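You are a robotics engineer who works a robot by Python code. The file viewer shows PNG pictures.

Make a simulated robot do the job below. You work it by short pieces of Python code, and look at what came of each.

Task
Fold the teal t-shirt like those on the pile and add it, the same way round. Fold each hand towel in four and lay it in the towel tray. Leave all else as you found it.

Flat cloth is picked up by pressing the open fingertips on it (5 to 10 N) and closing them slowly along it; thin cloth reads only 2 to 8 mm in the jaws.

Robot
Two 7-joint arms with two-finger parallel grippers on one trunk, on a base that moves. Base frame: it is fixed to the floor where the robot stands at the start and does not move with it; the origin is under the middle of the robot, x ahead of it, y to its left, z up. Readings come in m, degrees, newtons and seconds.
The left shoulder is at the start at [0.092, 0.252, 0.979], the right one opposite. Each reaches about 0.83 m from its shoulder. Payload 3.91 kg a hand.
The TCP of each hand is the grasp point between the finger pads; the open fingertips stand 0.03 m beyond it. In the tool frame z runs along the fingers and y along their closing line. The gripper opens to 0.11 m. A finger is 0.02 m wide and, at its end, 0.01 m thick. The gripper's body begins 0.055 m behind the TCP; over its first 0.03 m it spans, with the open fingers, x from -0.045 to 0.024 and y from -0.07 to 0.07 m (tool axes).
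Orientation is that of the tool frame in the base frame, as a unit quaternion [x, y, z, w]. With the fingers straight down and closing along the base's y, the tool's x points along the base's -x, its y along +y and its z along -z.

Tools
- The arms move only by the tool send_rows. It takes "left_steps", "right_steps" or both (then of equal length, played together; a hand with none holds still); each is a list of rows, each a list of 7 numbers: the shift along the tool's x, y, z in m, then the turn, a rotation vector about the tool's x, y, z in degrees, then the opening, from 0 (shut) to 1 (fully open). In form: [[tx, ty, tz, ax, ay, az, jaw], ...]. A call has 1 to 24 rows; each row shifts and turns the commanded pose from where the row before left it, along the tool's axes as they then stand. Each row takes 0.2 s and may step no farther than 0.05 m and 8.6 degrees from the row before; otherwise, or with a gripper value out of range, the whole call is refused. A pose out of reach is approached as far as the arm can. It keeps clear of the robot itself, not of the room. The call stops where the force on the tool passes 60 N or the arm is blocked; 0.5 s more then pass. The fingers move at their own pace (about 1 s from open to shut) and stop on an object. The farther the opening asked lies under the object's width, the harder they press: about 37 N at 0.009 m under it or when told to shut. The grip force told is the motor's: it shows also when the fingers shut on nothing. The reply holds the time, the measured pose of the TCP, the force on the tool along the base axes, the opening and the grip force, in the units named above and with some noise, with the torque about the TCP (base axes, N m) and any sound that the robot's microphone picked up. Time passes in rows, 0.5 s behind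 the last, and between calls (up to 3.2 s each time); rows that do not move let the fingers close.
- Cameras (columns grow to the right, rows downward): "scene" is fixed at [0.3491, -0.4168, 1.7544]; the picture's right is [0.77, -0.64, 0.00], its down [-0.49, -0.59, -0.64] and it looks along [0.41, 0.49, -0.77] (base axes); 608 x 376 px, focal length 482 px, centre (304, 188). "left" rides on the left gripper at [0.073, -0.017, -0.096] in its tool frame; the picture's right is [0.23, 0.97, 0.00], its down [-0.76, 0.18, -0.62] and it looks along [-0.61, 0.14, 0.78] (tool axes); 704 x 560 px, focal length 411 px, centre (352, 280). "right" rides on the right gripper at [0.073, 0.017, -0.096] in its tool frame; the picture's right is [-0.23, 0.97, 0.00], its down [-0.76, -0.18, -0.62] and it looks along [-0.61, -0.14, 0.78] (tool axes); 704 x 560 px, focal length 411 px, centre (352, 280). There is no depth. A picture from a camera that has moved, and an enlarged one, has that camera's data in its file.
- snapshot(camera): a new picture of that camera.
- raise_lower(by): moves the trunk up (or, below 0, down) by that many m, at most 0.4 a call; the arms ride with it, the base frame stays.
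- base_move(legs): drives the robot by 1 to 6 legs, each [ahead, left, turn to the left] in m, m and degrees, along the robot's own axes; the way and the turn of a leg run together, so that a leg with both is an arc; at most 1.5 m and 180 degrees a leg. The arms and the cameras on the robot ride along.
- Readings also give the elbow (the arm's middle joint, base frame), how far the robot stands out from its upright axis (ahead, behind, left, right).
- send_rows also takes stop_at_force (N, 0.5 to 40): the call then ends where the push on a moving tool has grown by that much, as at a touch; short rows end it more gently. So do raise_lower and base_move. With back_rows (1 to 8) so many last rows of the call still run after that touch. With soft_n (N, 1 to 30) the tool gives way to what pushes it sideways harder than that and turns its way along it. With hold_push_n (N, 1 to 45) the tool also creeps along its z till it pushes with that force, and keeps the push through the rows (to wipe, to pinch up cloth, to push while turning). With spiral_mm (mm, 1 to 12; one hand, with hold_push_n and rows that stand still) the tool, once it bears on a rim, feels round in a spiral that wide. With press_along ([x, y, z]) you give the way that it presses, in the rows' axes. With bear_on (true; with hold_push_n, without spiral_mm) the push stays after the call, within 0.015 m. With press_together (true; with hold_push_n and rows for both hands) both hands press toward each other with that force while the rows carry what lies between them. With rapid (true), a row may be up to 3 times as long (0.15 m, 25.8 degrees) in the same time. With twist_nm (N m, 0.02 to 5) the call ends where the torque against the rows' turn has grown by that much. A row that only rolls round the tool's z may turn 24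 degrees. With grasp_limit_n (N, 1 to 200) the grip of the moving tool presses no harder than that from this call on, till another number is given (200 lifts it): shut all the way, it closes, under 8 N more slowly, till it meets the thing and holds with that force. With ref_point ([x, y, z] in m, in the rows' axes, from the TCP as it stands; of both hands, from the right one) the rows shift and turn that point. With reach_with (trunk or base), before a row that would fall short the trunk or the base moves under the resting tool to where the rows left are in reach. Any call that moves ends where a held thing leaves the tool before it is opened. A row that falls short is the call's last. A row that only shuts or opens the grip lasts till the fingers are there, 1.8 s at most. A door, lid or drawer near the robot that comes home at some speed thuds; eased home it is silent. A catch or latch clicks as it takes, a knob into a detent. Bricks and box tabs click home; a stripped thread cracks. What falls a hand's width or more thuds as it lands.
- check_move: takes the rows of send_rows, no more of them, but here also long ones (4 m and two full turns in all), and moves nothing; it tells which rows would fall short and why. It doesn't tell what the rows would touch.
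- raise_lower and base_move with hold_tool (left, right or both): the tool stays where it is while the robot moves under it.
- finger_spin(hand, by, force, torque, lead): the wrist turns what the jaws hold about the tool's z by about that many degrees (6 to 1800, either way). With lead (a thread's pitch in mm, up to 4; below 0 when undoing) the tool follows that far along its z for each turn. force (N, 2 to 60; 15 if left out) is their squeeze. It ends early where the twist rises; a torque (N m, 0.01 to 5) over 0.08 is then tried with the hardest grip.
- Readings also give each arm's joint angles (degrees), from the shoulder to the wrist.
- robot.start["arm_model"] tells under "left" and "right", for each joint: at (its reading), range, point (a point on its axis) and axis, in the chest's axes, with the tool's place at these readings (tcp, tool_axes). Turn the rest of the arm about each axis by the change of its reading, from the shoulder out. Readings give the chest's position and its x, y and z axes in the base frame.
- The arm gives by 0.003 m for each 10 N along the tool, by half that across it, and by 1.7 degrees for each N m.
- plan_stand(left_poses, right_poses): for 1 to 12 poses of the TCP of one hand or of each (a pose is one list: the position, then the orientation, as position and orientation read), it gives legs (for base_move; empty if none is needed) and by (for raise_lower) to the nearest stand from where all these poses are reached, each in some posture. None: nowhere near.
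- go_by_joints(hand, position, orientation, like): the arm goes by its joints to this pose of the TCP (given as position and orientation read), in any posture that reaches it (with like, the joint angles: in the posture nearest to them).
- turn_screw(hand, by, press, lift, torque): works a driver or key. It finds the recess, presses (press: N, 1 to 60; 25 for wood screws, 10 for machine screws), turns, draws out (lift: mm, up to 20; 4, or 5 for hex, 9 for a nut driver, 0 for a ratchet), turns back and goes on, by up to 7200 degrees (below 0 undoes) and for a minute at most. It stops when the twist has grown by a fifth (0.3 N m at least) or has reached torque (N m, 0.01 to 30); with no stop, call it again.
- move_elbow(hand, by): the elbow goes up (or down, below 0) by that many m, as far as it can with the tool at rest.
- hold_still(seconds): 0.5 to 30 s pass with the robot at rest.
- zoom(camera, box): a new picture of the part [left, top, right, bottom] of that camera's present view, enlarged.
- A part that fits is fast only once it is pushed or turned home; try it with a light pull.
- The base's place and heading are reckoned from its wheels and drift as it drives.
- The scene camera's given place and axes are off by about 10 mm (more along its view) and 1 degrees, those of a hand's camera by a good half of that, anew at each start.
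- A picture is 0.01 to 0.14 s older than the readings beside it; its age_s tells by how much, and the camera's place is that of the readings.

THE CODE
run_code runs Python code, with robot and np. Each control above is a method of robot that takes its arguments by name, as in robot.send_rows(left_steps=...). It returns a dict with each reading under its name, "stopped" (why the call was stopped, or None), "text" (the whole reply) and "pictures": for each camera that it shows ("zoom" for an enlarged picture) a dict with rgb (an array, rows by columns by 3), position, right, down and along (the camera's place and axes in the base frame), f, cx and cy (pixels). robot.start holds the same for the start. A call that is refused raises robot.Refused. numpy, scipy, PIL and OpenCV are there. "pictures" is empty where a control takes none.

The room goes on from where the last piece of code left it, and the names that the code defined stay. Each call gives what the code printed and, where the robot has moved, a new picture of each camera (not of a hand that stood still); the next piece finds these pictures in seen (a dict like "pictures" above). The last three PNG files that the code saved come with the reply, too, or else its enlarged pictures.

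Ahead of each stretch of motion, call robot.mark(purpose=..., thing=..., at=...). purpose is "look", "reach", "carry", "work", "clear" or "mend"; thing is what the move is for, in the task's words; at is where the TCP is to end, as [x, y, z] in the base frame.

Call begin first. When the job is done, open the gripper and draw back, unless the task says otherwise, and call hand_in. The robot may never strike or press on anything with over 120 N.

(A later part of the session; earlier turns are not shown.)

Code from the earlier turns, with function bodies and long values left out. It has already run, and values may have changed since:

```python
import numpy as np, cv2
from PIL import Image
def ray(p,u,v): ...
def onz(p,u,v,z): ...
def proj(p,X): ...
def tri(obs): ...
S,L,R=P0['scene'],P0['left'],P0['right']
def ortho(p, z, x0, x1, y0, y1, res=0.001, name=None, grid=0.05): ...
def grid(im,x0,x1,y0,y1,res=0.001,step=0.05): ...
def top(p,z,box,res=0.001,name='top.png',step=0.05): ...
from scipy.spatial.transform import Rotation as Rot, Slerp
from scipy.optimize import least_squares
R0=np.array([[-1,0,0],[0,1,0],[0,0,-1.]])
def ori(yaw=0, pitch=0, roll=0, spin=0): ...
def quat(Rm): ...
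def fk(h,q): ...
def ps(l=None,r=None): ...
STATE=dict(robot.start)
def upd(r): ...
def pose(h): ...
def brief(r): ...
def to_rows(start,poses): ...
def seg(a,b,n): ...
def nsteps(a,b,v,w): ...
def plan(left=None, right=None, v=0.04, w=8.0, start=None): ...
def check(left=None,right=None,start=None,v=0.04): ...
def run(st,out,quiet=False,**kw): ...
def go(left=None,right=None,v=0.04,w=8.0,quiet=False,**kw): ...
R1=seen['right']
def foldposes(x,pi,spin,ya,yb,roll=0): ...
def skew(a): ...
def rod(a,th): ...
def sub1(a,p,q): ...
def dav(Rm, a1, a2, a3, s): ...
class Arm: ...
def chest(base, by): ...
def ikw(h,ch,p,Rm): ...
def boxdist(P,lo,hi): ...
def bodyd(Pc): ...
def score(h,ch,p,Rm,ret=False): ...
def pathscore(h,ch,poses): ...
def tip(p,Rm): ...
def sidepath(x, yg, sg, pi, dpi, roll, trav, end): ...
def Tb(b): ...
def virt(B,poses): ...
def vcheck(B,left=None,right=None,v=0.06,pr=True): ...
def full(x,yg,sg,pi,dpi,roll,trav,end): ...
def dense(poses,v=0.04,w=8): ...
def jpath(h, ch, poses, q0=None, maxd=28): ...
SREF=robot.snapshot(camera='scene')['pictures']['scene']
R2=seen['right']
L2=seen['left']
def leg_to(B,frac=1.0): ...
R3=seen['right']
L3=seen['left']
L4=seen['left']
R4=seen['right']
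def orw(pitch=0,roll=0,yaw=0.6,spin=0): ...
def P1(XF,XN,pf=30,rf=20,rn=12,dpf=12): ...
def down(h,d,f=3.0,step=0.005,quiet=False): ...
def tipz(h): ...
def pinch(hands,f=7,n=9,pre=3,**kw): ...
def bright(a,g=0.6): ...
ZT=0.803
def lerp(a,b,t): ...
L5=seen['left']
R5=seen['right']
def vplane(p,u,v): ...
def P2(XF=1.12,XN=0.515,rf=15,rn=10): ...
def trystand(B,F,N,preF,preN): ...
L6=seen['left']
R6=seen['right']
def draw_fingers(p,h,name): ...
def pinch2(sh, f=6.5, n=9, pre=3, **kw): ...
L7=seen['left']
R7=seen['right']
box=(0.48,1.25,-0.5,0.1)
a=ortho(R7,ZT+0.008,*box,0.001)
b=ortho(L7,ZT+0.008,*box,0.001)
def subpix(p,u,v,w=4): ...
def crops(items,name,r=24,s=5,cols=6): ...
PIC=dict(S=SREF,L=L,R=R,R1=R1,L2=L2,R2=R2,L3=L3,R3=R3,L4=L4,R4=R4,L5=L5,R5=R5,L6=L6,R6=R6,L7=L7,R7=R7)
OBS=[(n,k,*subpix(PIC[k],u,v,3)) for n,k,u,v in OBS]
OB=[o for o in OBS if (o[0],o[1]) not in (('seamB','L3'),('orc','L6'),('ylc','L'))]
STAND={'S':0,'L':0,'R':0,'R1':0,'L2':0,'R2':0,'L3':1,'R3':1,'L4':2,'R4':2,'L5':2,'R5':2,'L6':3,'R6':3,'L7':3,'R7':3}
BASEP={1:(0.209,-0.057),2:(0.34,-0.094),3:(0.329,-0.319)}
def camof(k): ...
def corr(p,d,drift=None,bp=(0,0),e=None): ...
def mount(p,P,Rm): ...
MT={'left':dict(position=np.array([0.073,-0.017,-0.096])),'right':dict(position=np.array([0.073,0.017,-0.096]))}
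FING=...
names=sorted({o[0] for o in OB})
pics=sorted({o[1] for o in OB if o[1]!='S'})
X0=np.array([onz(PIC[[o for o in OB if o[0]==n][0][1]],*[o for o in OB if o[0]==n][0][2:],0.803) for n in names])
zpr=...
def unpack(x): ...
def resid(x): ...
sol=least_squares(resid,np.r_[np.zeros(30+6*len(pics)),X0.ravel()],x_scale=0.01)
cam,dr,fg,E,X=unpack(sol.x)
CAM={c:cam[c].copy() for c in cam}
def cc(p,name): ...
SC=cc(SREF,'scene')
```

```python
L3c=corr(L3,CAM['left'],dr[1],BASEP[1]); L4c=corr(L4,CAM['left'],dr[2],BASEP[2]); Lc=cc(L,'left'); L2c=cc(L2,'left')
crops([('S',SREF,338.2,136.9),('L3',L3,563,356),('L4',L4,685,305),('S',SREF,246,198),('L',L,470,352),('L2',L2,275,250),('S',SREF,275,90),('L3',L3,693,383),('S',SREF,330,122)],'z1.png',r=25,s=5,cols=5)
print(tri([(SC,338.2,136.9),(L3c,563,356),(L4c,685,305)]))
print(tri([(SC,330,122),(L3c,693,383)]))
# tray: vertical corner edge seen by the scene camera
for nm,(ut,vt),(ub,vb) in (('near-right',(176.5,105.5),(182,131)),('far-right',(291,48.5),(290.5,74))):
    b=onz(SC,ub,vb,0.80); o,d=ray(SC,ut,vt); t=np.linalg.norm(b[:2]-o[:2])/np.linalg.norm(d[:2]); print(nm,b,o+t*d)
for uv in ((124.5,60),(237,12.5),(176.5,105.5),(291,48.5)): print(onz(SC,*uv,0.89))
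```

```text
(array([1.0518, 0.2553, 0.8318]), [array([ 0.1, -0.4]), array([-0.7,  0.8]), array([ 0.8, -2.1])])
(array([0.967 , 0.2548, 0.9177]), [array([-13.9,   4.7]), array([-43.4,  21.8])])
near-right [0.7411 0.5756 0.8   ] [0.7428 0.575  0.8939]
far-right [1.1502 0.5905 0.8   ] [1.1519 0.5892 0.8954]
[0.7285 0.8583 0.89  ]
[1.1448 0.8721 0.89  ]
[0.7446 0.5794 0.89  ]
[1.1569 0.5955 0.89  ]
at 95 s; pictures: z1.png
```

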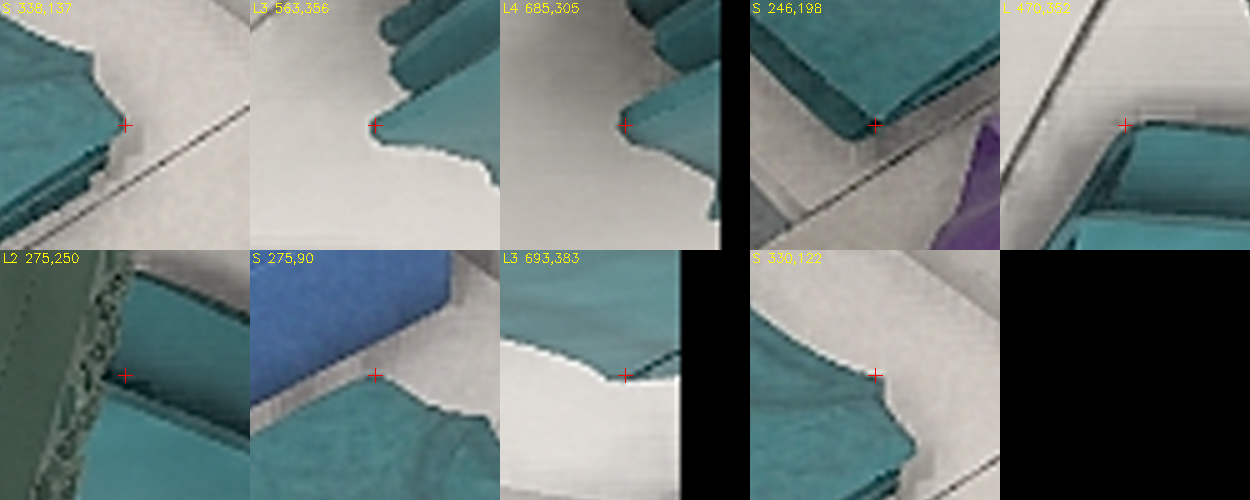

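```python
box=(0.48,1.25,-0.5,0.1)
a=ortho(cc(R7,'right'),ZT+0.005,*box,0.001); b=ortho(cc(L7,'left'),ZT+0.005,*box,0.001); a[int((1.25-0.86)/0.001):]=b[int((1.25-0.86)/0.001):]
Image.fromarray(grid(bright(a,0.8),*box,0.001)).save('t1.png')
print('hem',onz(cc(L6,'left'),107,25,ZT),onz(cc(L6,'left'),621,153,ZT),onz(cc(L6,'left'),400,103,ZT))
o,d=ray(SC,45,52); print('door handle',o+d*(0.82-o[1])/d[1])
def og(h,tilt=0,yaw=0,inn=0):
    # closing along x, cameras outward; tilt>0: fingers point forward; inn>0: fingers point toward the other hand
    s=1 if h=='left' else -1
    return (Rot.from_euler('z',yaw,degrees=True)*Rot.from_euler('y',-tilt,degrees=True)*Rot.from_euler('x',-s*inn,degrees=True)*Rot.from_euler('z',-s*90,degrees=True)).as_matrix()@R0
for B in ((0.27,-0.21,0),(0.3,-0.21,0)):
  for h,y in (('left',-0.105),('right',-0.32)):
    ps_=[tip((0.83,y,ZT+0.1),og(h)),tip((0.83,y,ZT+0.005),og(h)),tip((0.83,y,1.23),og(h,45))]
    sc,Q,E=jpath(h,chest(B,0.2),dense(ps_)); print(B,h,round(sc,3)); 
    if Q is not None: print(np.c_[np.round(Q),np.round(E,2)][[0,3,-1]])
for B in ((0.29,0.40,0),(0.30,0.42,-3)):
  for h,y in (('left',0.49),('right',0.275)):
    ps_=[tip((0.85,y,1.23),og(h,45)),tip((1.09,y+0.01,1.19),og(h,55)),tip((0.745,y,0.85),og(h,20))]
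    sc,Q,E=jpath(h,chest(B,0.2),dense(ps_)); print(B,h,round(sc,3)); 
    if Q is not None: print(np.c_[np.round(Q),np.round(E,2)][::4])
print(ps(l=[tip((1.09,0.5,1.19),og('left',55)),tip((0.745,0.49,0.85),og('left',20))],r=[tip((1.09,0.285,1.19),og('right',55)),tip((0.745,0.275,0.85),og('right',20))]))
```

```text
hem [ 0.4995 -0.4624  0.803 ] [ 0.4897 -0.1529  0.803 ] [ 0.497  -0.2992  0.803 ]
door handle [0.5278 0.82   1.023 ]
(0.27, -0.21, 0) left 0.09
[[ 115.     21.   -105.     79.     96.    -77.    -33.      0.64    0.13    1.19    0.83   -0.1     1.12]
 [ 106.     18.   -107.     73.     89.    -70.    -34.      0.64    0.12    1.13    0.83   -0.1     1.03]
 [ 142.     30.    -89.    106.     75.    -87.    -14.      0.58    0.18    1.33    0.67   -0.1     1.39]]
(0.27, -0.21, 0) right 0.091
[[ 116.     21.   -106.     79.     96.    -76.    -33.      0.64   -0.56    1.19    0.83   -0.32    1.12]
 [ 106.     19.   -107.     73.     90.    -70.    -34.      0.64   -0.54    1.13    0.83   -0.32    1.03]
 [ 143.     31.    -90.    106.     76.    -86.    -15.      0.58   -0.61    1.33    0.67   -0.32    1.39]]
(0.3, -0.21, 0) left 0.087
[[ 118.     23.   -108.     88.     96.    -75.    -27.      0.67    0.15    1.2     0.83   -0.1     1.12]
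 [ 108.     21.   -110.     82.     89.    -68.    -28.      0.67    0.13    1.14    0.83   -0.1     1.03]
 [ 144.     32.    -89.    111.     77.    -89.    -10.      0.61    0.19    1.34    0.67   -0.1     1.39]]
(0.3, -0.21, 0) right 0.083
[[ 118.     24.   -108.     88.     96.    -75.    -27.      0.67   -0.57    1.2     0.83   -0.32    1.12]
 [ 108.     21.   -110.     82.     89.    -68.    -28.      0.67   -0.56    1.14    0.83   -0.32    1.03]
 [ 145.     33.    -90.    112.     78.    -88.    -11.      0.6    -0.62    1.34    0.67   -0.32    1.39]]
(0.29, 0.4, 0) left 0.036
[[ 142.     28.    -90.    104.     75.    -87.    -13.      0.61    0.78    1.33    0.69    0.49    1.39]
 [ 136.     21.    -96.     80.     66.    -71.    -25.      0.64    0.74    1.3     0.82    0.5     1.35]
 [ 127.     14.    -96.     62.     62.    -62.    -33.      0.66    0.71    1.26    0.89    0.5     1.3 ]
 [ 127.     24.   -104.     92.     64.    -68.    -14.      0.65    0.76    1.25    0.8     0.5     1.21]
 [ 126.     25.   -115.    109.     64.    -66.      3.      0.65    0.77    1.24    0.73    0.49    1.13]]
(0.29, 0.4, 0) right 0.04
[[ 125.     31.    -68.    107.   -116.    102.    158.      0.63    0.      1.25    0.69    0.28    1.39]
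 [ 141.     24.   -104.     82.   -109.     66.    156.      0.62    0.04    1.32    0.82    0.28    1.35]
 [ 114.     15.    -70.     64.   -135.     72.    137.      0.67    0.09    1.2     0.89    0.28    1.3 ]
 [  93.     22.    -57.     93.   -143.     93.    143.      0.65    0.05    1.09    0.8     0.28    1.21]
 [  79.     28.    -59.    112.   -141.    100.    153.      0.61    0.01    1.03    0.73    0.28    1.13]]
(0.3, 0.42, -3) left 0.053
[[ 143.     29.    -89.    107.     76.    -90.     -9.      0.63    0.79    1.34    0.69    0.49    1.39]
 [ 137.     23.    -97.     85.     65.    -74.    -21.      0.66    0.76    1.31    0.82    0.5     1.35]
 [ 128.     18.    -96.     69.     60.    -65.    -28.      0.68    0.73    1.27    0.89    0.5     1.3 ]
 [ 132.     25.   -110.     96.     66.    -67.     -8.      0.67    0.77    1.27    0.8     0.5     1.21]
 [ 127.     26.   -116.    113.     64.    -68.      8.      0.68    0.77    1.24    0.73    0.49    1.13]]
(0.3, 0.42, -3) right 0.04
[[ 125.     31.    -68.    108.   -115.    100.    157.      0.62    0.01    1.25    0.69    0.28    1.39]
 [ 141.     23.   -104.     83.   -108.     64.    154.      0.61    0.05    1.33    0.82    0.28    1.35]
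 [ 115.     14.    -71.     64.   -133.     71.    136.      0.66    0.09    1.2     0.89    0.28    1.3 ]
 [  94.     22.    -58.     94.   -142.     92.    142.      0.64    0.05    1.09    0.8     0.28    1.21]
 [  79.     28.    -60.    112.   -140.     99.    152.      0.6     0.02    1.03    0.73    0.28    1.13]]
([[0.45, 0.75, 0.0], [0.0, 0.0, -30.0]], 0.0)
at 95 s; pictures: scene, t1.png
```

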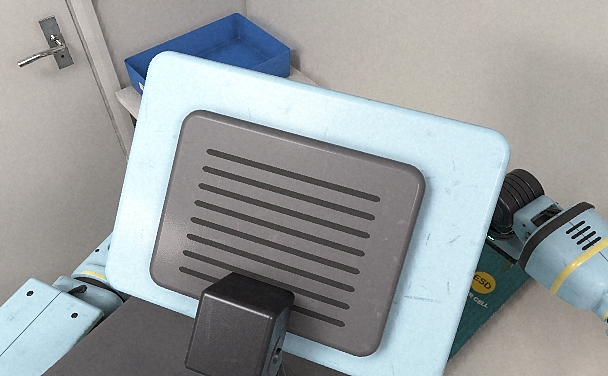

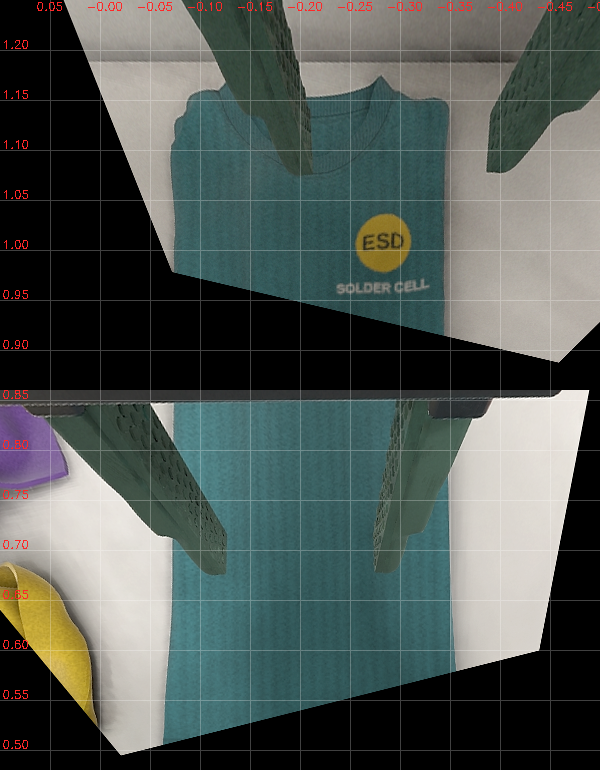

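```python
B3=(0.27,-0.21,0)
pL=tip((0.825,-0.10,ZT+0.13),og('left')); pR=tip((0.825,-0.32,ZT+0.13),og('right'))
vL=virt(B3,[pL])[0]; vR=virt(B3,[pR])[0]
c=check(left=[vL],right=[vR])
if 'every row' in c['text']:
    robot.mark(purpose='reach',thing='teal t-shirt',at=[float(x) for x in pL[0]])
    r=go(left=[(*vL,0.6)],right=[(*vR,0.6)],v=0.045)
    if not r['stopped'] and 'out of reach' not in r['text']:
        r=upd(robot.base_move(legs=[leg_to(B3)])); brief(r)
```

```text
left hand would fall short: row 11, 12, 13, 14, 15 (row 11: joint 7 at its end (1 is at the shoulder); short by 0.02 m and 4.0 degrees; another posture of the arm reaches the last pose; with reach_with the robot looks for a place from which the rows are in reach)
at 95 s; pictures: scene
```

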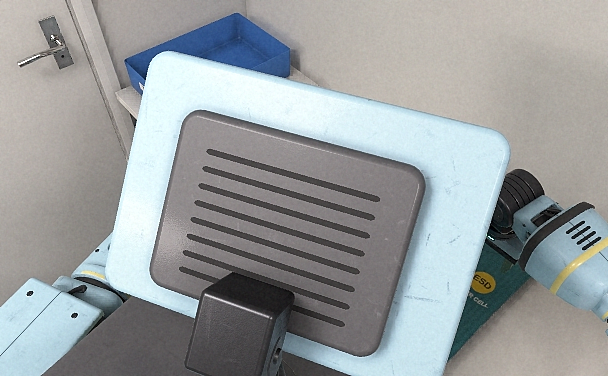

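```python
def og2(tilt=0,yaw=0): return og('right',tilt,yaw)
pL=tip((0.825,-0.10,ZT+0.13),og2()); pR=tip((0.825,-0.32,ZT+0.13),og2())
vL=virt(B3,[pL])[0]; vR=virt(B3,[pR])[0]
c=check(left=[vL],right=[vR])
if 'every row' in c['text']:
    robot.mark(purpose='reach',thing='teal t-shirt',at=[float(x) for x in pL[0]])
    r=go(left=[(*vL,0.6)],right=[(*vR,0.6)],v=0.045)
    if not r['stopped'] and 'out of reach' not in r['text']:
        r=upd(robot.base_move(legs=[leg_to(B3)])); brief(r)
```

```text
every row is in reach
t=98.7 stopped=None base=[0.3287, -0.319, 26.0]
 left: p=[0.7797, 0.0231, 0.9637] q=[0.848, -0.531, -0.001, 0.0] F=[-0.5, -0.1, -0.1] open=0.0662 grip=0.1 j=[105.3, 23.5, -83.4, 81.5, -97.0, 92.9, -32.6] elb=[0.5031, 0.158, 1.1421]
 right: p=[0.8757, -0.1748, 0.9634] q=[0.848, -0.53, -0.002, 0.001] F=[-0.1, 0.0, 0.3] open=0.066 grip=0.1 j=[111.7, 22.4, -93.3, 80.7, 90.2, -86.3, -31.8] elb=[0.8161, -0.4773, 1.1731]
t=100.6 stopped=None base=[0.2708, -0.2144, -0.1]
 left: p=[0.8274, -0.0989, 0.9638] q=[-0.707, 0.707, 0.001, 0.0] F=[0.0, 0.0, -0.1] open=0.0662 grip=0.0 j=[105.3, 23.5, -83.4, 81.6, -97.0, 92.9, -32.6] elb=[0.637, 0.1439, 1.143]
 right: p=[0.8281, -0.3186, 0.9625] q=[0.708, -0.706, -0.002, 0.004] F=[0.1, 0.2, 0.0] open=0.066 grip=0.0 j=[111.7, 22.1, -93.4, 80.2, 90.3, -86.7, -31.9] elb=[0.6431, -0.563, 1.1729]
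at 101 s; pictures: scene, right, left
```

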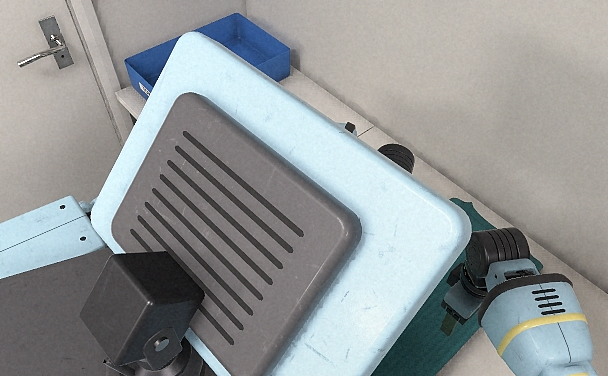

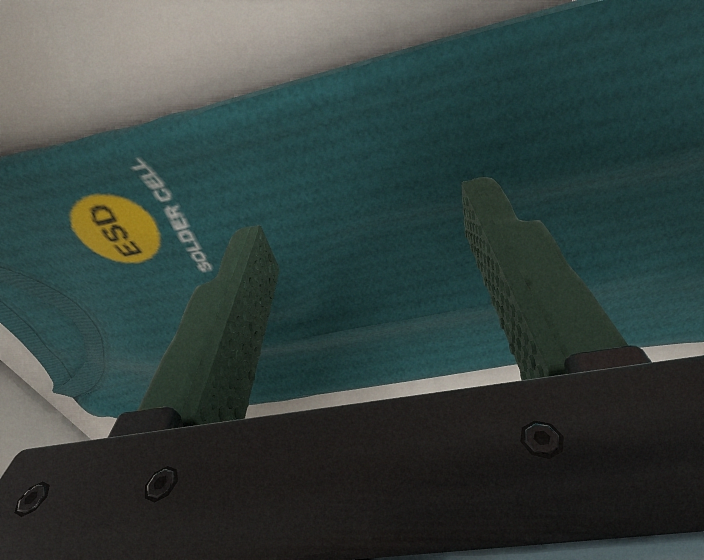

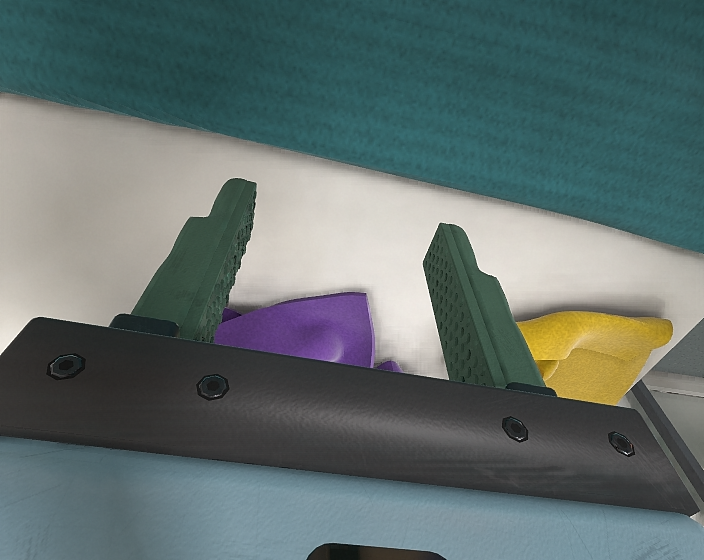

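```python
L8=cc(seen['left'],'left'); R8=cc(seen['right'],'right')
box=(0.44,1.25,-0.45,0.1)
a=grid(bright(ortho(R8,ZT+0.006,*box,0.001),0.8),*box); b=grid(bright(ortho(L8,ZT+0.006,*box,0.001),0.8),*box)
Image.fromarray(np.hstack([b,a])).save('t1.png')
print('purple corner',onz(L8,366,292,0.8026), 'was [0.7758 0.0407]')
```

```text
purple corner [0.7799 0.0371 0.8026] was [0.7758 0.0407]
at 101 s; pictures: t1.png
```

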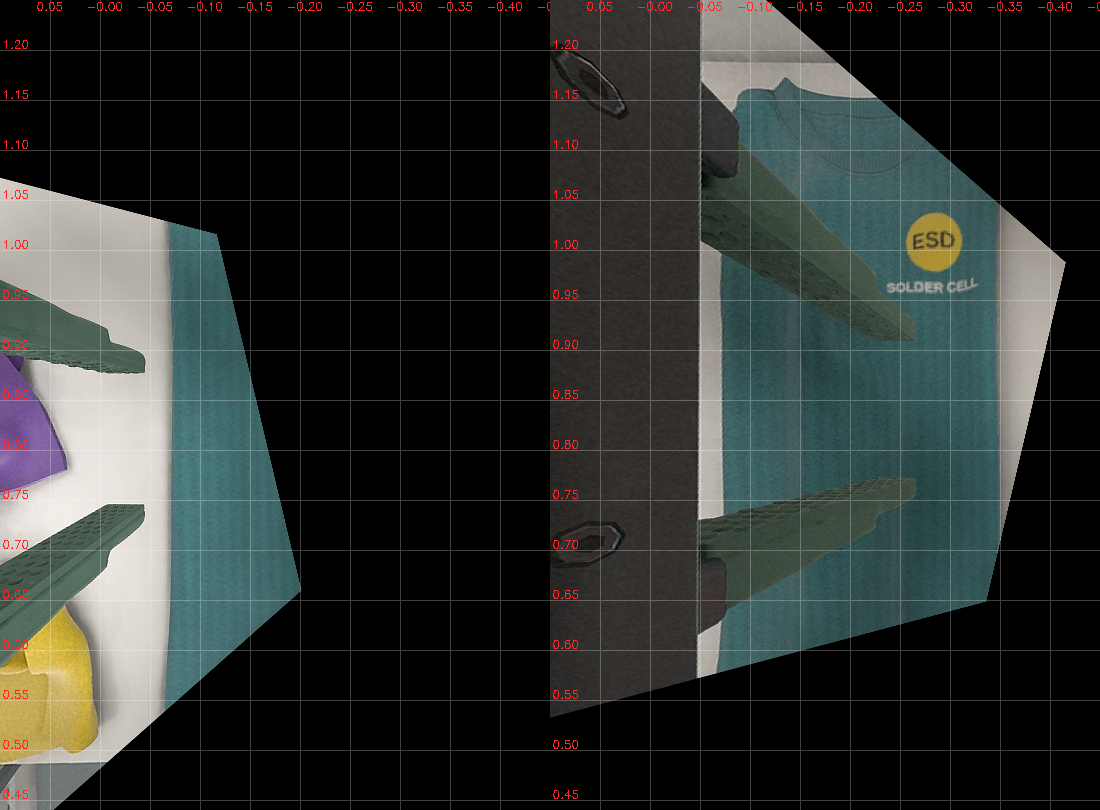

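```python
XG=0.82; YL,YR=-0.100,-0.318
robot.mark(purpose='reach',thing='teal t-shirt',at=[XG,YL,ZT+0.03])
r=go(left=[tip((XG,YL,ZT+0.02),og2())],right=[tip((XG,YR,ZT+0.02),og2())],v=0.03,quiet=True)
r=go(left=[tip((XG,YL,ZT+0.004),og2())],right=[tip((XG,YR,ZT+0.004),og2())],v=0.005,stop_at_force=3)
r=pinch2({'left':(0,0.001,0),'right':(0,-0.001,0)},f=7.5,n=12,pre=4)
```

```text
t=103.6 stopped=None base=[0.2707, -0.214, -0.1]
 left: p=[0.8198, -0.1007, 0.8371] q=[-0.706, 0.708, -0.003, 0.0] F=[-0.2, 0.1, 0.6] open=0.0662 grip=0.1 j=[94.7, 22.0, -88.4, 77.5, -105.3, 81.2, -33.7] elb=[0.6269, 0.1349, 1.08]
 right: p=[0.8198, -0.3171, 0.8368] q=[0.707, -0.707, 0.002, 0.001] F=[0.1, 0.1, 0.4] open=0.066 grip=0.2 j=[101.0, 20.2, -98.6, 76.6, 81.9, -75.5, -31.7] elb=[0.639, -0.553, 1.1081]
t=119.0 stopped=None base=[0.2707, -0.214, -0.1]
 left: p=[0.8195, -0.1002, 0.8342] q=[-0.707, 0.707, -0.004, -0.001] F=[0.2, -0.6, 6.9] open=0.0084 grip=14.2 j=[94.3, 22.0, -88.3, 77.0, -105.3, 80.8, -34.2] elb=[0.6259, 0.135, 1.078]
 right: p=[0.8205, -0.3183, 0.8312] q=[-0.706, 0.708, -0.001, 0.002] F=[0.4, 0.8, 7.7] open=0.0088 grip=11.6 j=[100.1, 20.2, -98.3, 75.8, 81.3, -75.0, -32.1] elb=[0.638, -0.553, 1.104]
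at 119 s; pictures: scene, right, left
```

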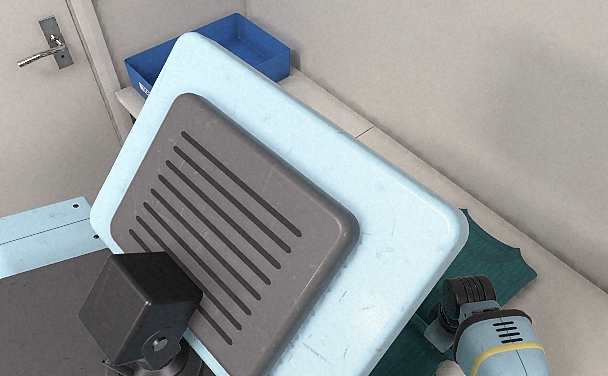

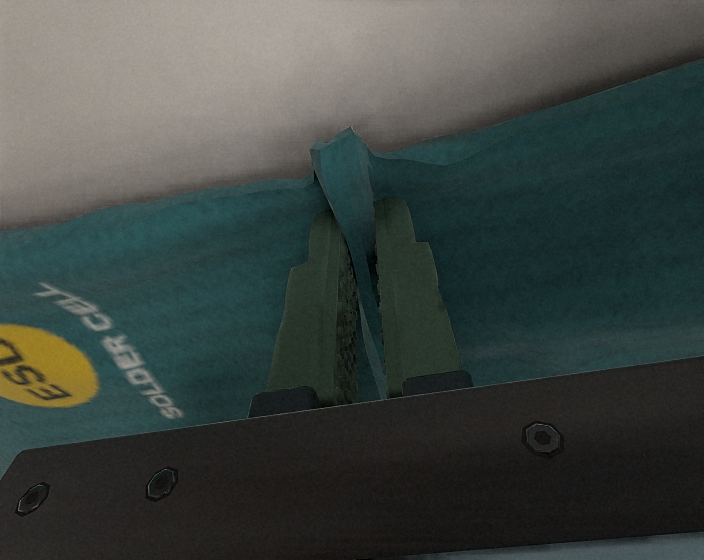

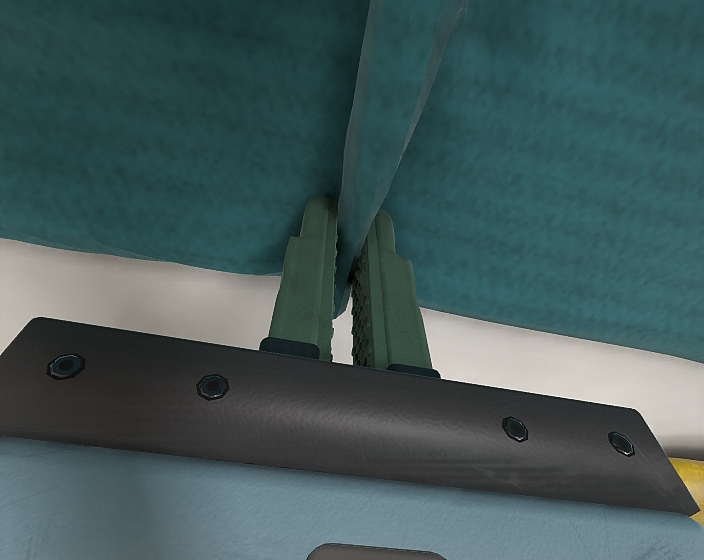

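```python
wl=[tip((XG,YL+0.001,ZT+0.15),og2(5)),tip((XG,YL+0.002,1.22),og2(40))]; wr=[tip((XG,YR-0.001,ZT+0.15),og2(5)),tip((XG,YR-0.002,1.22),og2(40))]
c=check(left=wl,right=wr)
if 'every row' in c['text']:
    robot.mark(purpose='work',thing='teal t-shirt',at=[float(x) for x in wl[-1][0]])
    r=go(left=wl,right=wr,v=0.022)
```

```text
every row is in reach
t=123.8 stopped=None base=[0.2707, -0.214, -0.1]
 left: p=[0.8014, -0.0988, 1.2387] q=[-0.664, 0.665, -0.239, 0.244] F=[0.1, -0.7, -0.7] open=0.0079 grip=13.1 j=[129.1, 30.0, -73.6, 105.8, -108.4, 99.4, -18.9] elb=[0.609, 0.1799, 1.274]
 right: p=[0.8001, -0.3201, 1.2391] q=[0.665, -0.664, 0.242, -0.242] F=[-0.4, 1.0, -0.6] open=0.0084 grip=9.6 j=[137.3, 30.4, -83.6, 105.5, 77.2, -92.2, -15.8] elb=[0.5962, -0.6081, 1.3089]
at 124 s; pictures: scene, right, left
```

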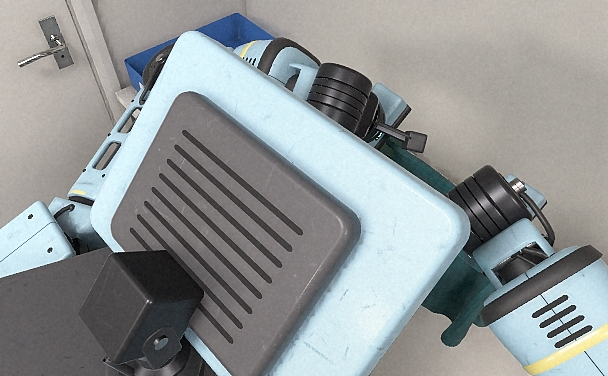

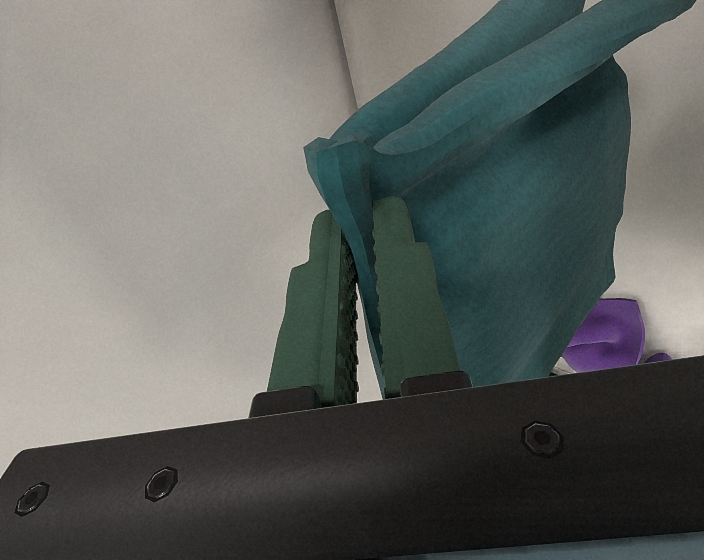

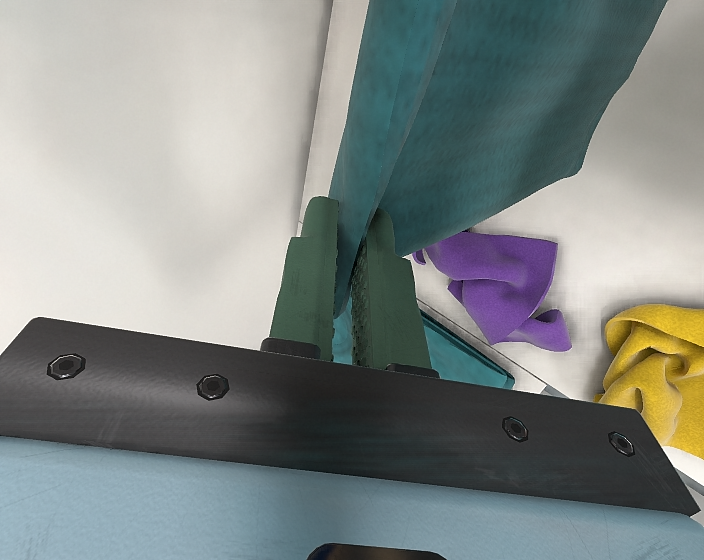

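```python
for uv in ((556,95),(640,25),(533,113),(420,205),(512,107)): print(uv,onz(L2c,*uv,0))
print('leg',onz(cc(R2,'right'),407,247,0),onz(cc(R3,'right'),500,145,0),onz(cc(L,'left'),405,35,0))
def laypath(yc=0.385,x0=1.095,x1=0.742,z0=1.185,z1=0.852,half=0.111,yaw=1.7,t0=52,t1=20):
    out={}
    for h,s in (('left',1),('right',-1)):
        pts=[]
        for x,z,t in ((x0,1.215,t0),(x0,z0,t0),(x1,z1,t1)):
            Rz=Rot.from_euler('z',yaw,degrees=True).as_matrix()
            p=np.array([0.89,yc,0])+Rz@np.array([x-0.89,s*half,z]); pts.append(tip(p,og2(t,yaw)))
        out[h]=pts
    return out
lp=laypath()
for B in ((0.29,0.36,0),(0.27,0.36,0),(0.27,0.34,0),(0.25,0.36,0),(0.29,0.34,0)):
    vcheck(B,left=lp['left'],right=lp['right'])
```

```text
(556, 95) [0.6274 0.8761 0.    ]
(640, 25) [0.4189 0.8731 0.    ]
(533, 113) [0.6938 0.8741 0.    ]
(420, 205) [1.1284 0.8728 0.    ]
(512, 107) [0.7179 0.816  0.    ]
leg [0.5021 0.2024 0.    ] [0.5287 0.2055 0.    ] [0.5158 0.1928 0.    ]
(0.29, 0.36, 0) 14 every row is in reach
(0.27, 0.36, 0) 14 right hand would fall short: row 5 (row 5: the arm is stretched; short by 0.007 m and 0.0 degrees; another posture of the arm reaches the last pose; with reach_with the robot looks for a place from which the rows are in reach)
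(0.27, 0.34, 0) 14 right hand would fall short: row 5, 6 (row 5: the arm is stretched; short by 0.013 m and 1.0 degrees; another posture of the arm reaches the last pose; with reach_with the robot looks for a place from which the rows are in reach)
(0.25, 0.36, 0) 14 left hand would fall short: row 5 (row 5: the arm is stretched; short by 0.009 m and 0.0 degrees; another posture of the arm reaches the last pose; with reach_with the robot looks for a place from which the rows are in reach)
right hand would fall short: row 5, 6 (row 5: the arm is stretched; short by 0.029 m and 1.0 degrees; another posture of the arm reaches the last pose; with reach_with the robot looks for a place from which the rows are in reach)
(0.29, 0.34, 0) 14 every row is in reach
at 124 s; pictures: scene
```

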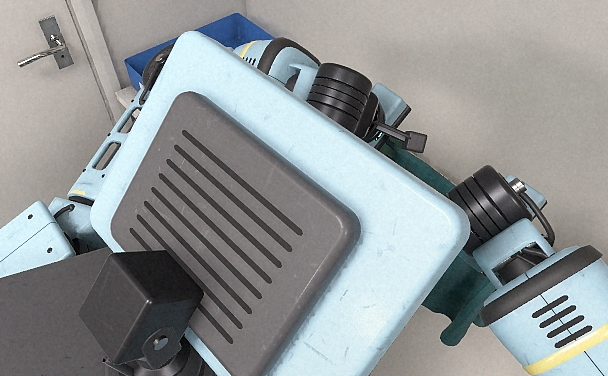

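```python
robot.mark(purpose='carry',thing='teal t-shirt',at=[0.735,0.496,0.88])
r=upd(robot.base_move(legs=[[-0.05,0.30,0],[0.0,0.2,0],[0.07,0.068,0]])); brief(r); print(r['text'][-330:])
```

```text
t=132.9 stopped=stopped in leg 3: the robot was blocked (the scanner: something stands in the base's way); the commanded pose is now the measured one base=[0.2519, 0.3186, -0.3]
 left: p=[0.7823, 0.4274, 1.2388] q=[-0.661, 0.668, -0.24, 0.243] F=[0.0, -0.6, -0.7] open=0.0079 grip=12.1 j=[129.1, 30.0, -73.6, 105.8, -108.4, 99.4, -18.9] elb=[0.592, 0.7078, 1.2742]
 right: p=[0.7794, 0.2064, 1.2385] q=[-0.663, 0.667, -0.242, 0.241] F=[-0.3, 1.0, -0.5] open=0.0084 grip=9.4 j=[137.2, 30.4, -83.7, 105.5, 77.1, -92.1, -15.8] elb=[0.573, -0.08, 1.3089]
, 0.3186, -0.3]
stands out: [0.56, 0.28, 0.46, 0.46]
chest position: [0.2843, 0.316, 1.1862]
chest axes: [[0.9248, -0.0054, -0.3804], [0.0059, 1.0, 0.0], [0.3804, -0.0022, 0.9248]]
stops so far: 1
stopped in leg 3: the robot was blocked (the scanner: something stands in the base's way); the commanded pose is now the measured one
at 133 s; pictures: scene, right, left
```

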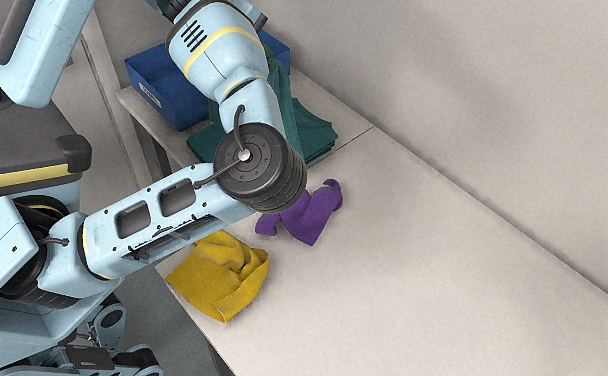

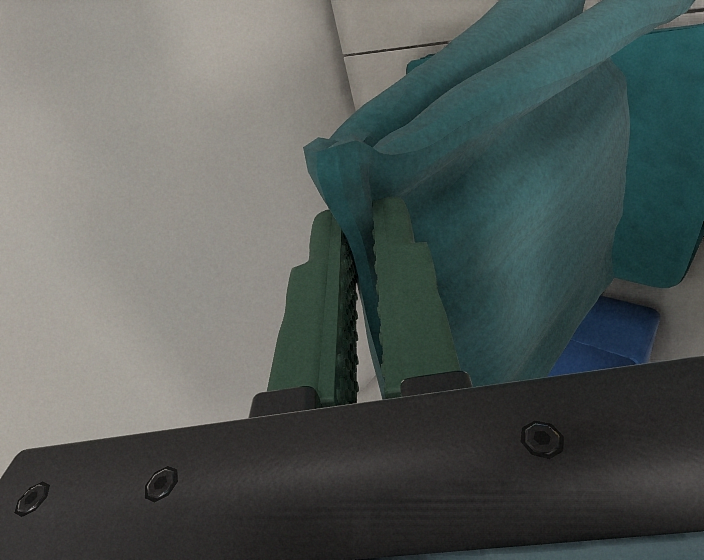

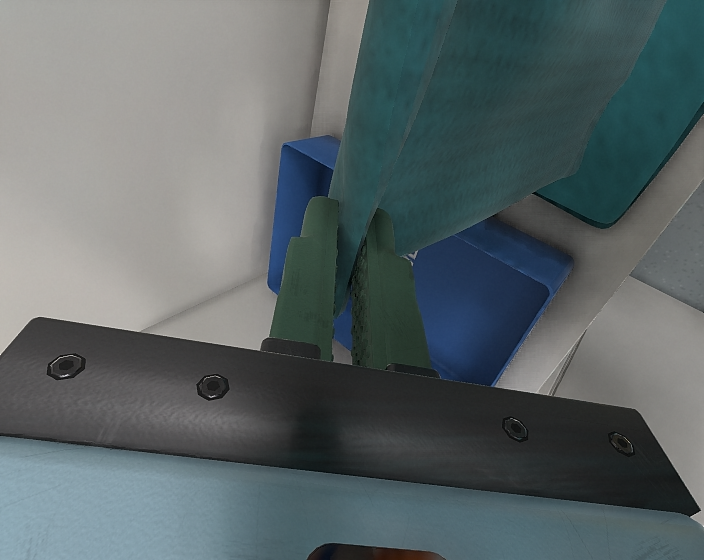

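```python
L9=cc(seen['left'],'left'); R9=cc(seen['right'],'right'); S9=cc(seen['scene'],'scene')
print('seamB',onz(R9,*subpix(R9,345,57,3),0.8),'ref [1.1879 0.2447]')
box=(0.62,1.25,0.15,0.7)
a=grid(bright(ortho(R9,0.825,*box,0.001),0.8),*box); b=grid(bright(ortho(L9,0.825,*box,0.001),0.8),*box); c_=grid(bright(ortho(SC,0.825,*box,0.001),0.8),*box)
Image.fromarray(np.hstack([b,a,c_])).save('t1.png')
Bn=STATE['robot x, y, heading']
for t0,x0 in ((60,1.09),(68,1.09),(75,1.09),(68,1.08),(60,1.075)):
    lp=laypath(x0=x0,t0=t0); print(t0,x0,end=' '); vcheck(Bn,left=lp['left'],right=lp['right'])
```

```text
seamB [1.1839 0.2446 0.8   ] ref [1.1879 0.2447]
60 1.09 [0.2519, 0.3186, -0.3] 14 right hand would fall short: row 5, 6 (row 5: the arm is stretched; short by 0.015 m and 1.0 degrees; another posture of the arm reaches the last pose; with reach_with the robot looks for a place from which the rows are in reach)
68 1.09 [0.2519, 0.3186, -0.3] 14 every row is in reach
75 1.09 [0.2519, 0.3186, -0.3] 14 every row is in reach
68 1.08 [0.2519, 0.3186, -0.3] 14 every row is in reach
60 1.075 [0.2519, 0.3186, -0.3] 14 every row is in reach
at 133 s; pictures: scene, t1.png
```

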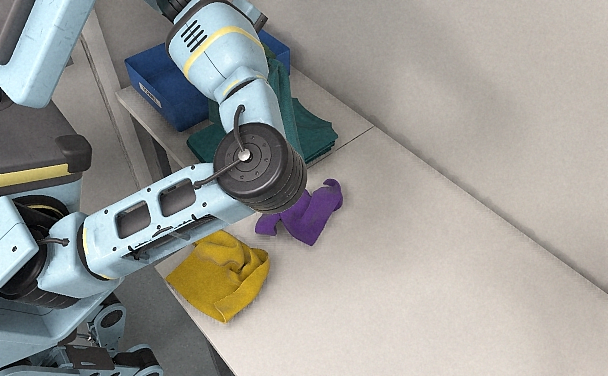

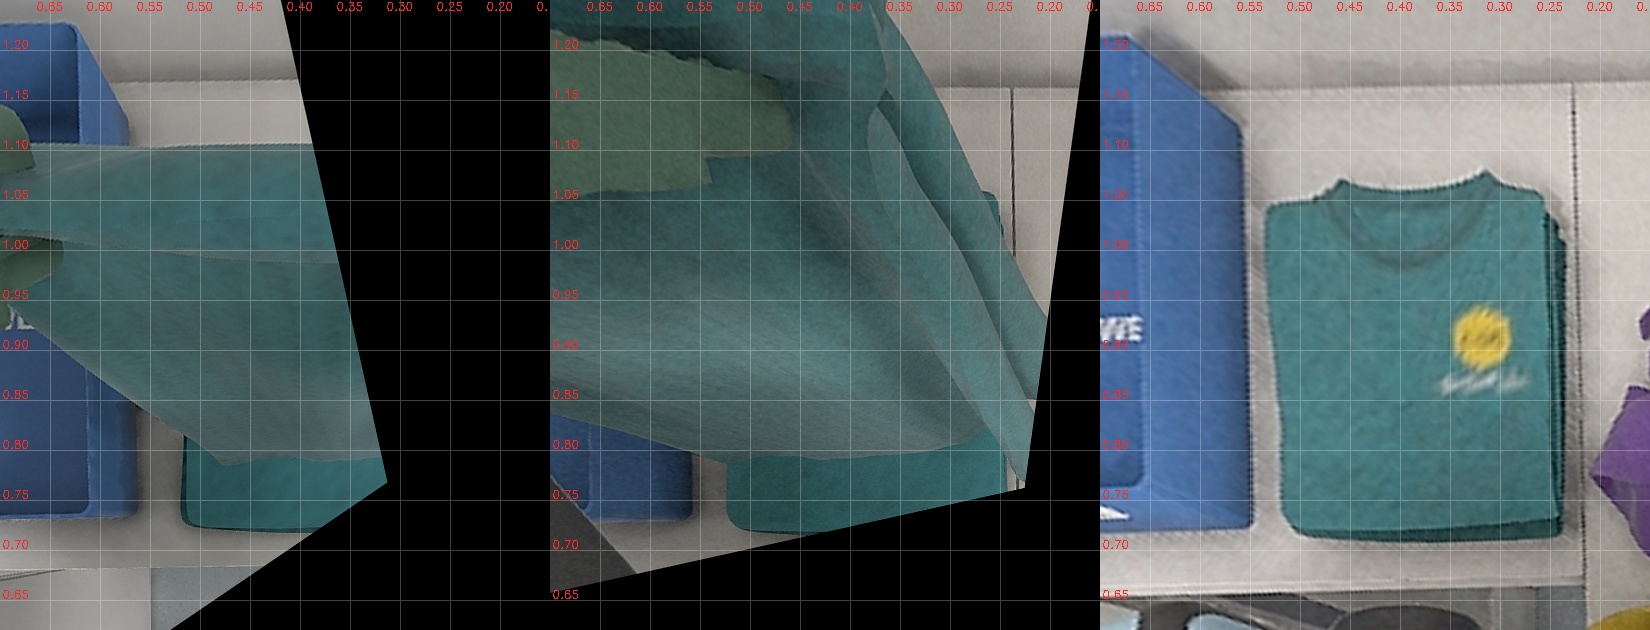

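```python
lp=laypath(yc=0.386,x0=1.085,x1=0.747,z0=1.17,z1=0.85,t0=66,t1=20,half=0.111)
c=check(left=lp['left'],right=lp['right'])
if 'every row' in c['text']:
    robot.mark(purpose='carry',thing='teal t-shirt',at=[float(x) for x in lp['left'][-1][0]])
    r=go(left=lp['left'][:1],right=lp['right'][:1],v=0.022)
```

```text
every row is in reach
t=136.4 stopped=None base=[0.2519, 0.3186, -0.3]
 left: p=[1.0543, 0.503, 1.2267] q=[0.603, -0.583, 0.379, -0.39] F=[0.0, -0.1, -0.7] open=0.0077 grip=12.5 j=[119.9, 19.7, -79.5, 55.5, -136.1, 54.0, -41.9] elb=[0.6241, 0.6511, 1.227]
 right: p=[1.0616, 0.28, 1.2266] q=[0.602, -0.586, 0.379, -0.388] F=[-0.9, 1.0, -0.5] open=0.0084 grip=8.8 j=[124.1, -6.7, -88.3, 27.0, 53.1, -47.1, -43.7] elb=[0.6211, 0.1309, 1.2458]
at 136 s; pictures: scene, right, left
```

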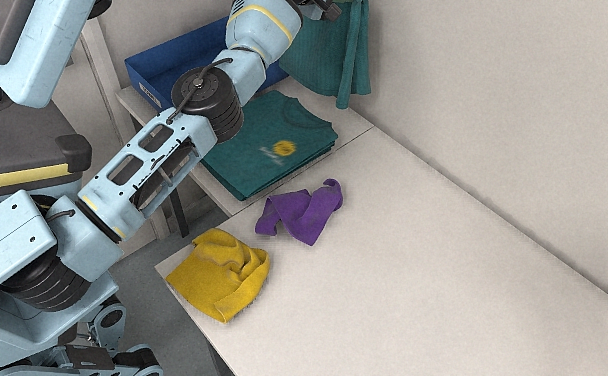

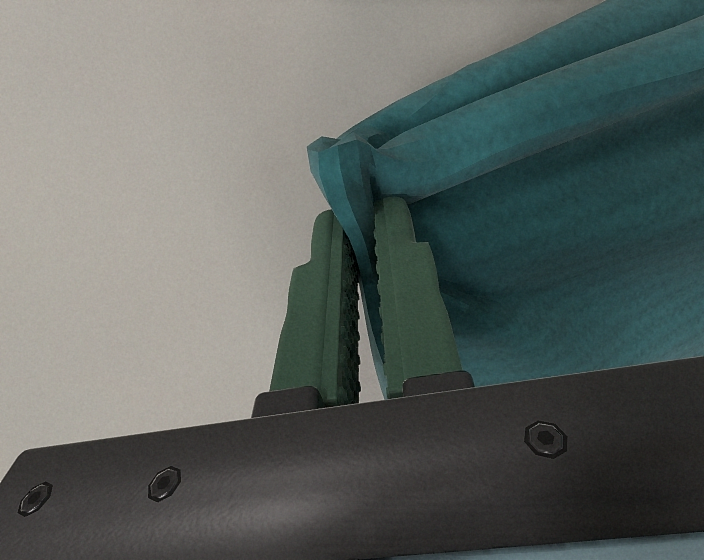

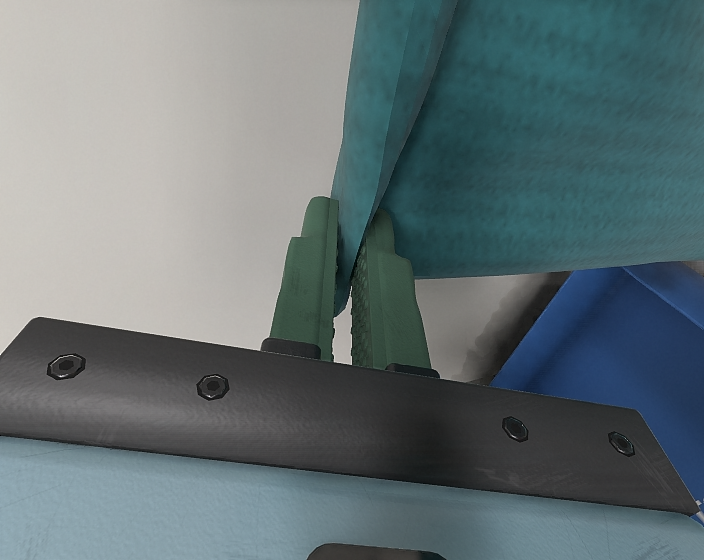

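```python
z=robot.zoom(camera='scene', box=[250,0,420,140]); Z=cc(z['pictures']['zoom'],'scene'); Image.fromarray(bright(Z['rgb'],0.8)).save('z1.png')
def ony(p,u,v,y):
    o,d=ray(p,u,v); return o+d*(y-o[1])/d[1]
S10=cc(seen['scene'],'scene')
for uv,y in (((343,109),0.25),((370,94),0.25),((280,68),0.53),((325,95),0.35)): print(uv,ony(S10,*uv,y))
```

```text
(343, 109) [1.0542 0.25   0.9328]
(370, 94) [1.1525 0.25   0.9324]
(280, 68) [1.0634 0.53   0.8969]
(325, 95) [1.0816 0.35   0.9014]
at 139 s; pictures: z1.png
```

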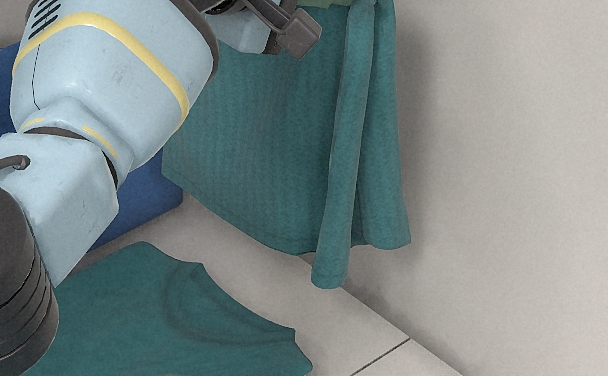

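```python
def lay(pts,yc=0.386,half=0.111,yaw=1.7):
    Rz=Rot.from_euler('z',yaw,degrees=True).as_matrix()
    return {h:[tip(np.array([0.89,yc,0])+Rz@np.array([x-0.89,s*half,z]),og2(t,yaw)) for x,z,t in pts] for h,s in (('left',1),('right',-1))}
lp=lay([(1.083,1.15,64),(1.02,1.112,55),(0.88,0.978,38),(0.747,0.852,22)])
c=check(left=lp['left'],right=lp['right'])
if 'every row' in c['text']:
    r=go(left=lp['left'],right=lp['right'],v=0.018)
    z=robot.zoom(camera='scene', box=[160,70,360,220]); Image.fromarray(bright(z['pictures']['zoom']['rgb'],0.8)).save('z1.png')
```

```text
every row is in reach
t=146.1 stopped=None base=[0.2519, 0.3186, -0.3]
 left: p=[0.7335, 0.4924, 0.8817] q=[0.704, -0.683, 0.135, -0.14] F=[2.1, -0.5, 3.0] open=0.0079 grip=12.7 j=[94.2, 44.1, -90.6, 117.3, -129.9, 79.6, -10.7] elb=[0.5521, 0.776, 1.0968]
 right: p=[0.7402, 0.2701, 0.8792] q=[0.704, -0.682, 0.136, -0.139] F=[1.0, 1.3, 2.1] open=0.0086 grip=9.9 j=[103.7, 20.8, -101.4, 105.1, 55.1, -77.1, -0.8] elb=[0.6179, -0.029, 1.1231]
at 146 s; pictures: scene, right, left, z1.png
```

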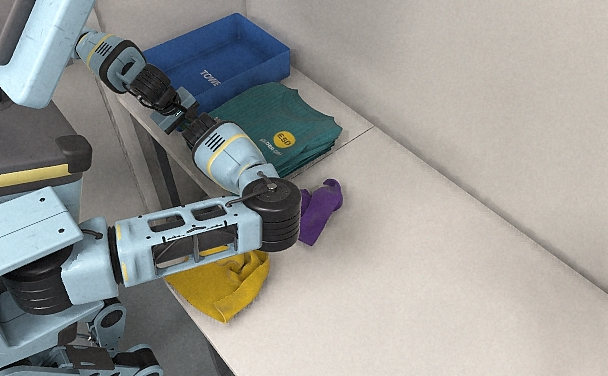

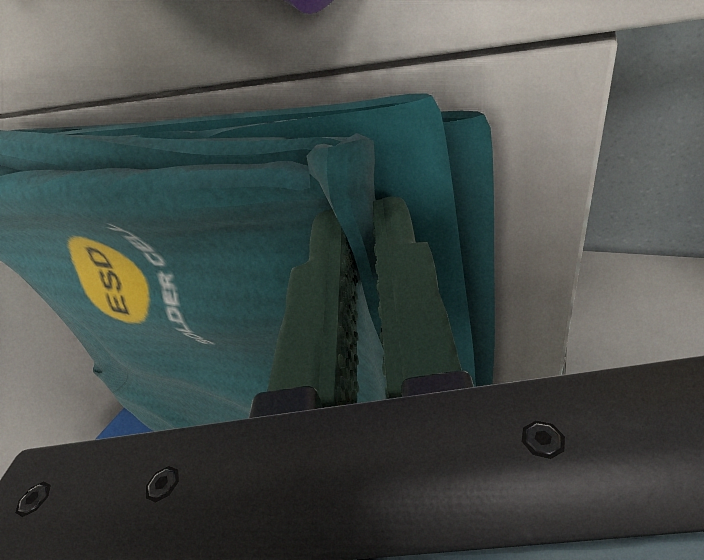

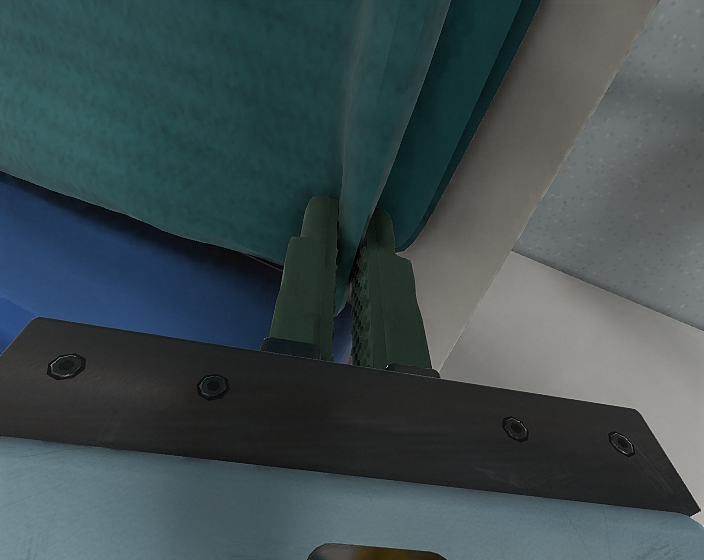

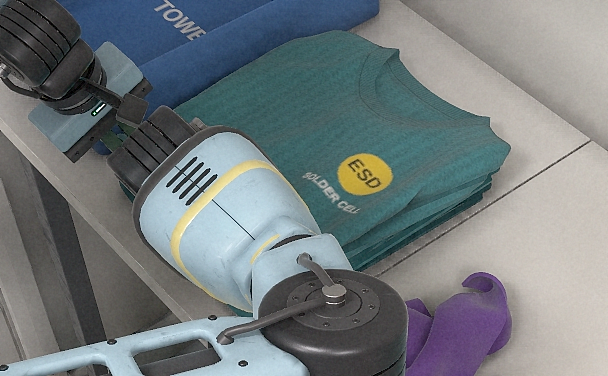

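```python
pl,Rl=pose('left'); pr,Rr=pose('right')
robot.mark(purpose='clear',thing='teal t-shirt',at=[0.74,0.42,1.02])
wl=[(pl+[0,0,0.007],Rl,0.0),(pl+[0,0,0.009],Rl,0.3)]; wr=[(pr+[0,0,0.007],Rr,0.0),(pr+[0,0,0.009],Rr,0.3)]
r=go(left=wl+[(pl+[0,0,0.009],Rl,0.3)]*2,right=wr+[(pr+[0,0,0.009],Rr,0.3)]*2,quiet=True)
wl=[(pl+[-0.018,0,0.045],Rl,0.35),tip((0.75,0.42,1.0),ori(35,5))+(0.45,)]; wr=[(pr+[-0.018,0,0.045],Rr,0.35),tip((0.70,0.12,1.0),ori(35,5))+(0.45,)]
c=check(left=wl,right=wr)
if 'every row' in c['text']: r=go(left=wl,right=wr,v=[0.015,0.04])
z=robot.zoom(camera='scene', box=[160,70,360,220]); Image.fromarray(bright(z['pictures']['zoom']['rgb'],0.8)).save('z1.png')
```

```text
every row is in reach
t=150.8 stopped=None base=[0.2519, 0.3185, -0.3]
 left: p=[0.747, 0.4196, 1.0307] q=[-0.299, 0.953, 0.01, 0.04] F=[-0.3, 0.3, 0.1] open=0.0502 grip=0.1 j=[113.3, 27.6, -84.5, 99.6, -92.7, 96.8, -73.2] elb=[0.613, 0.694, 1.1881]
 right: p=[0.6984, 0.1181, 1.0301] q=[-0.304, 0.952, 0.013, 0.04] F=[-0.3, 0.5, 0.2] open=0.0484 grip=0.0 j=[112.0, 47.7, -82.5, 116.3, 90.5, -92.5, 32.8] elb=[0.5451, -0.1639, 1.182]
at 151 s; pictures: scene, right, left, z1.png
```

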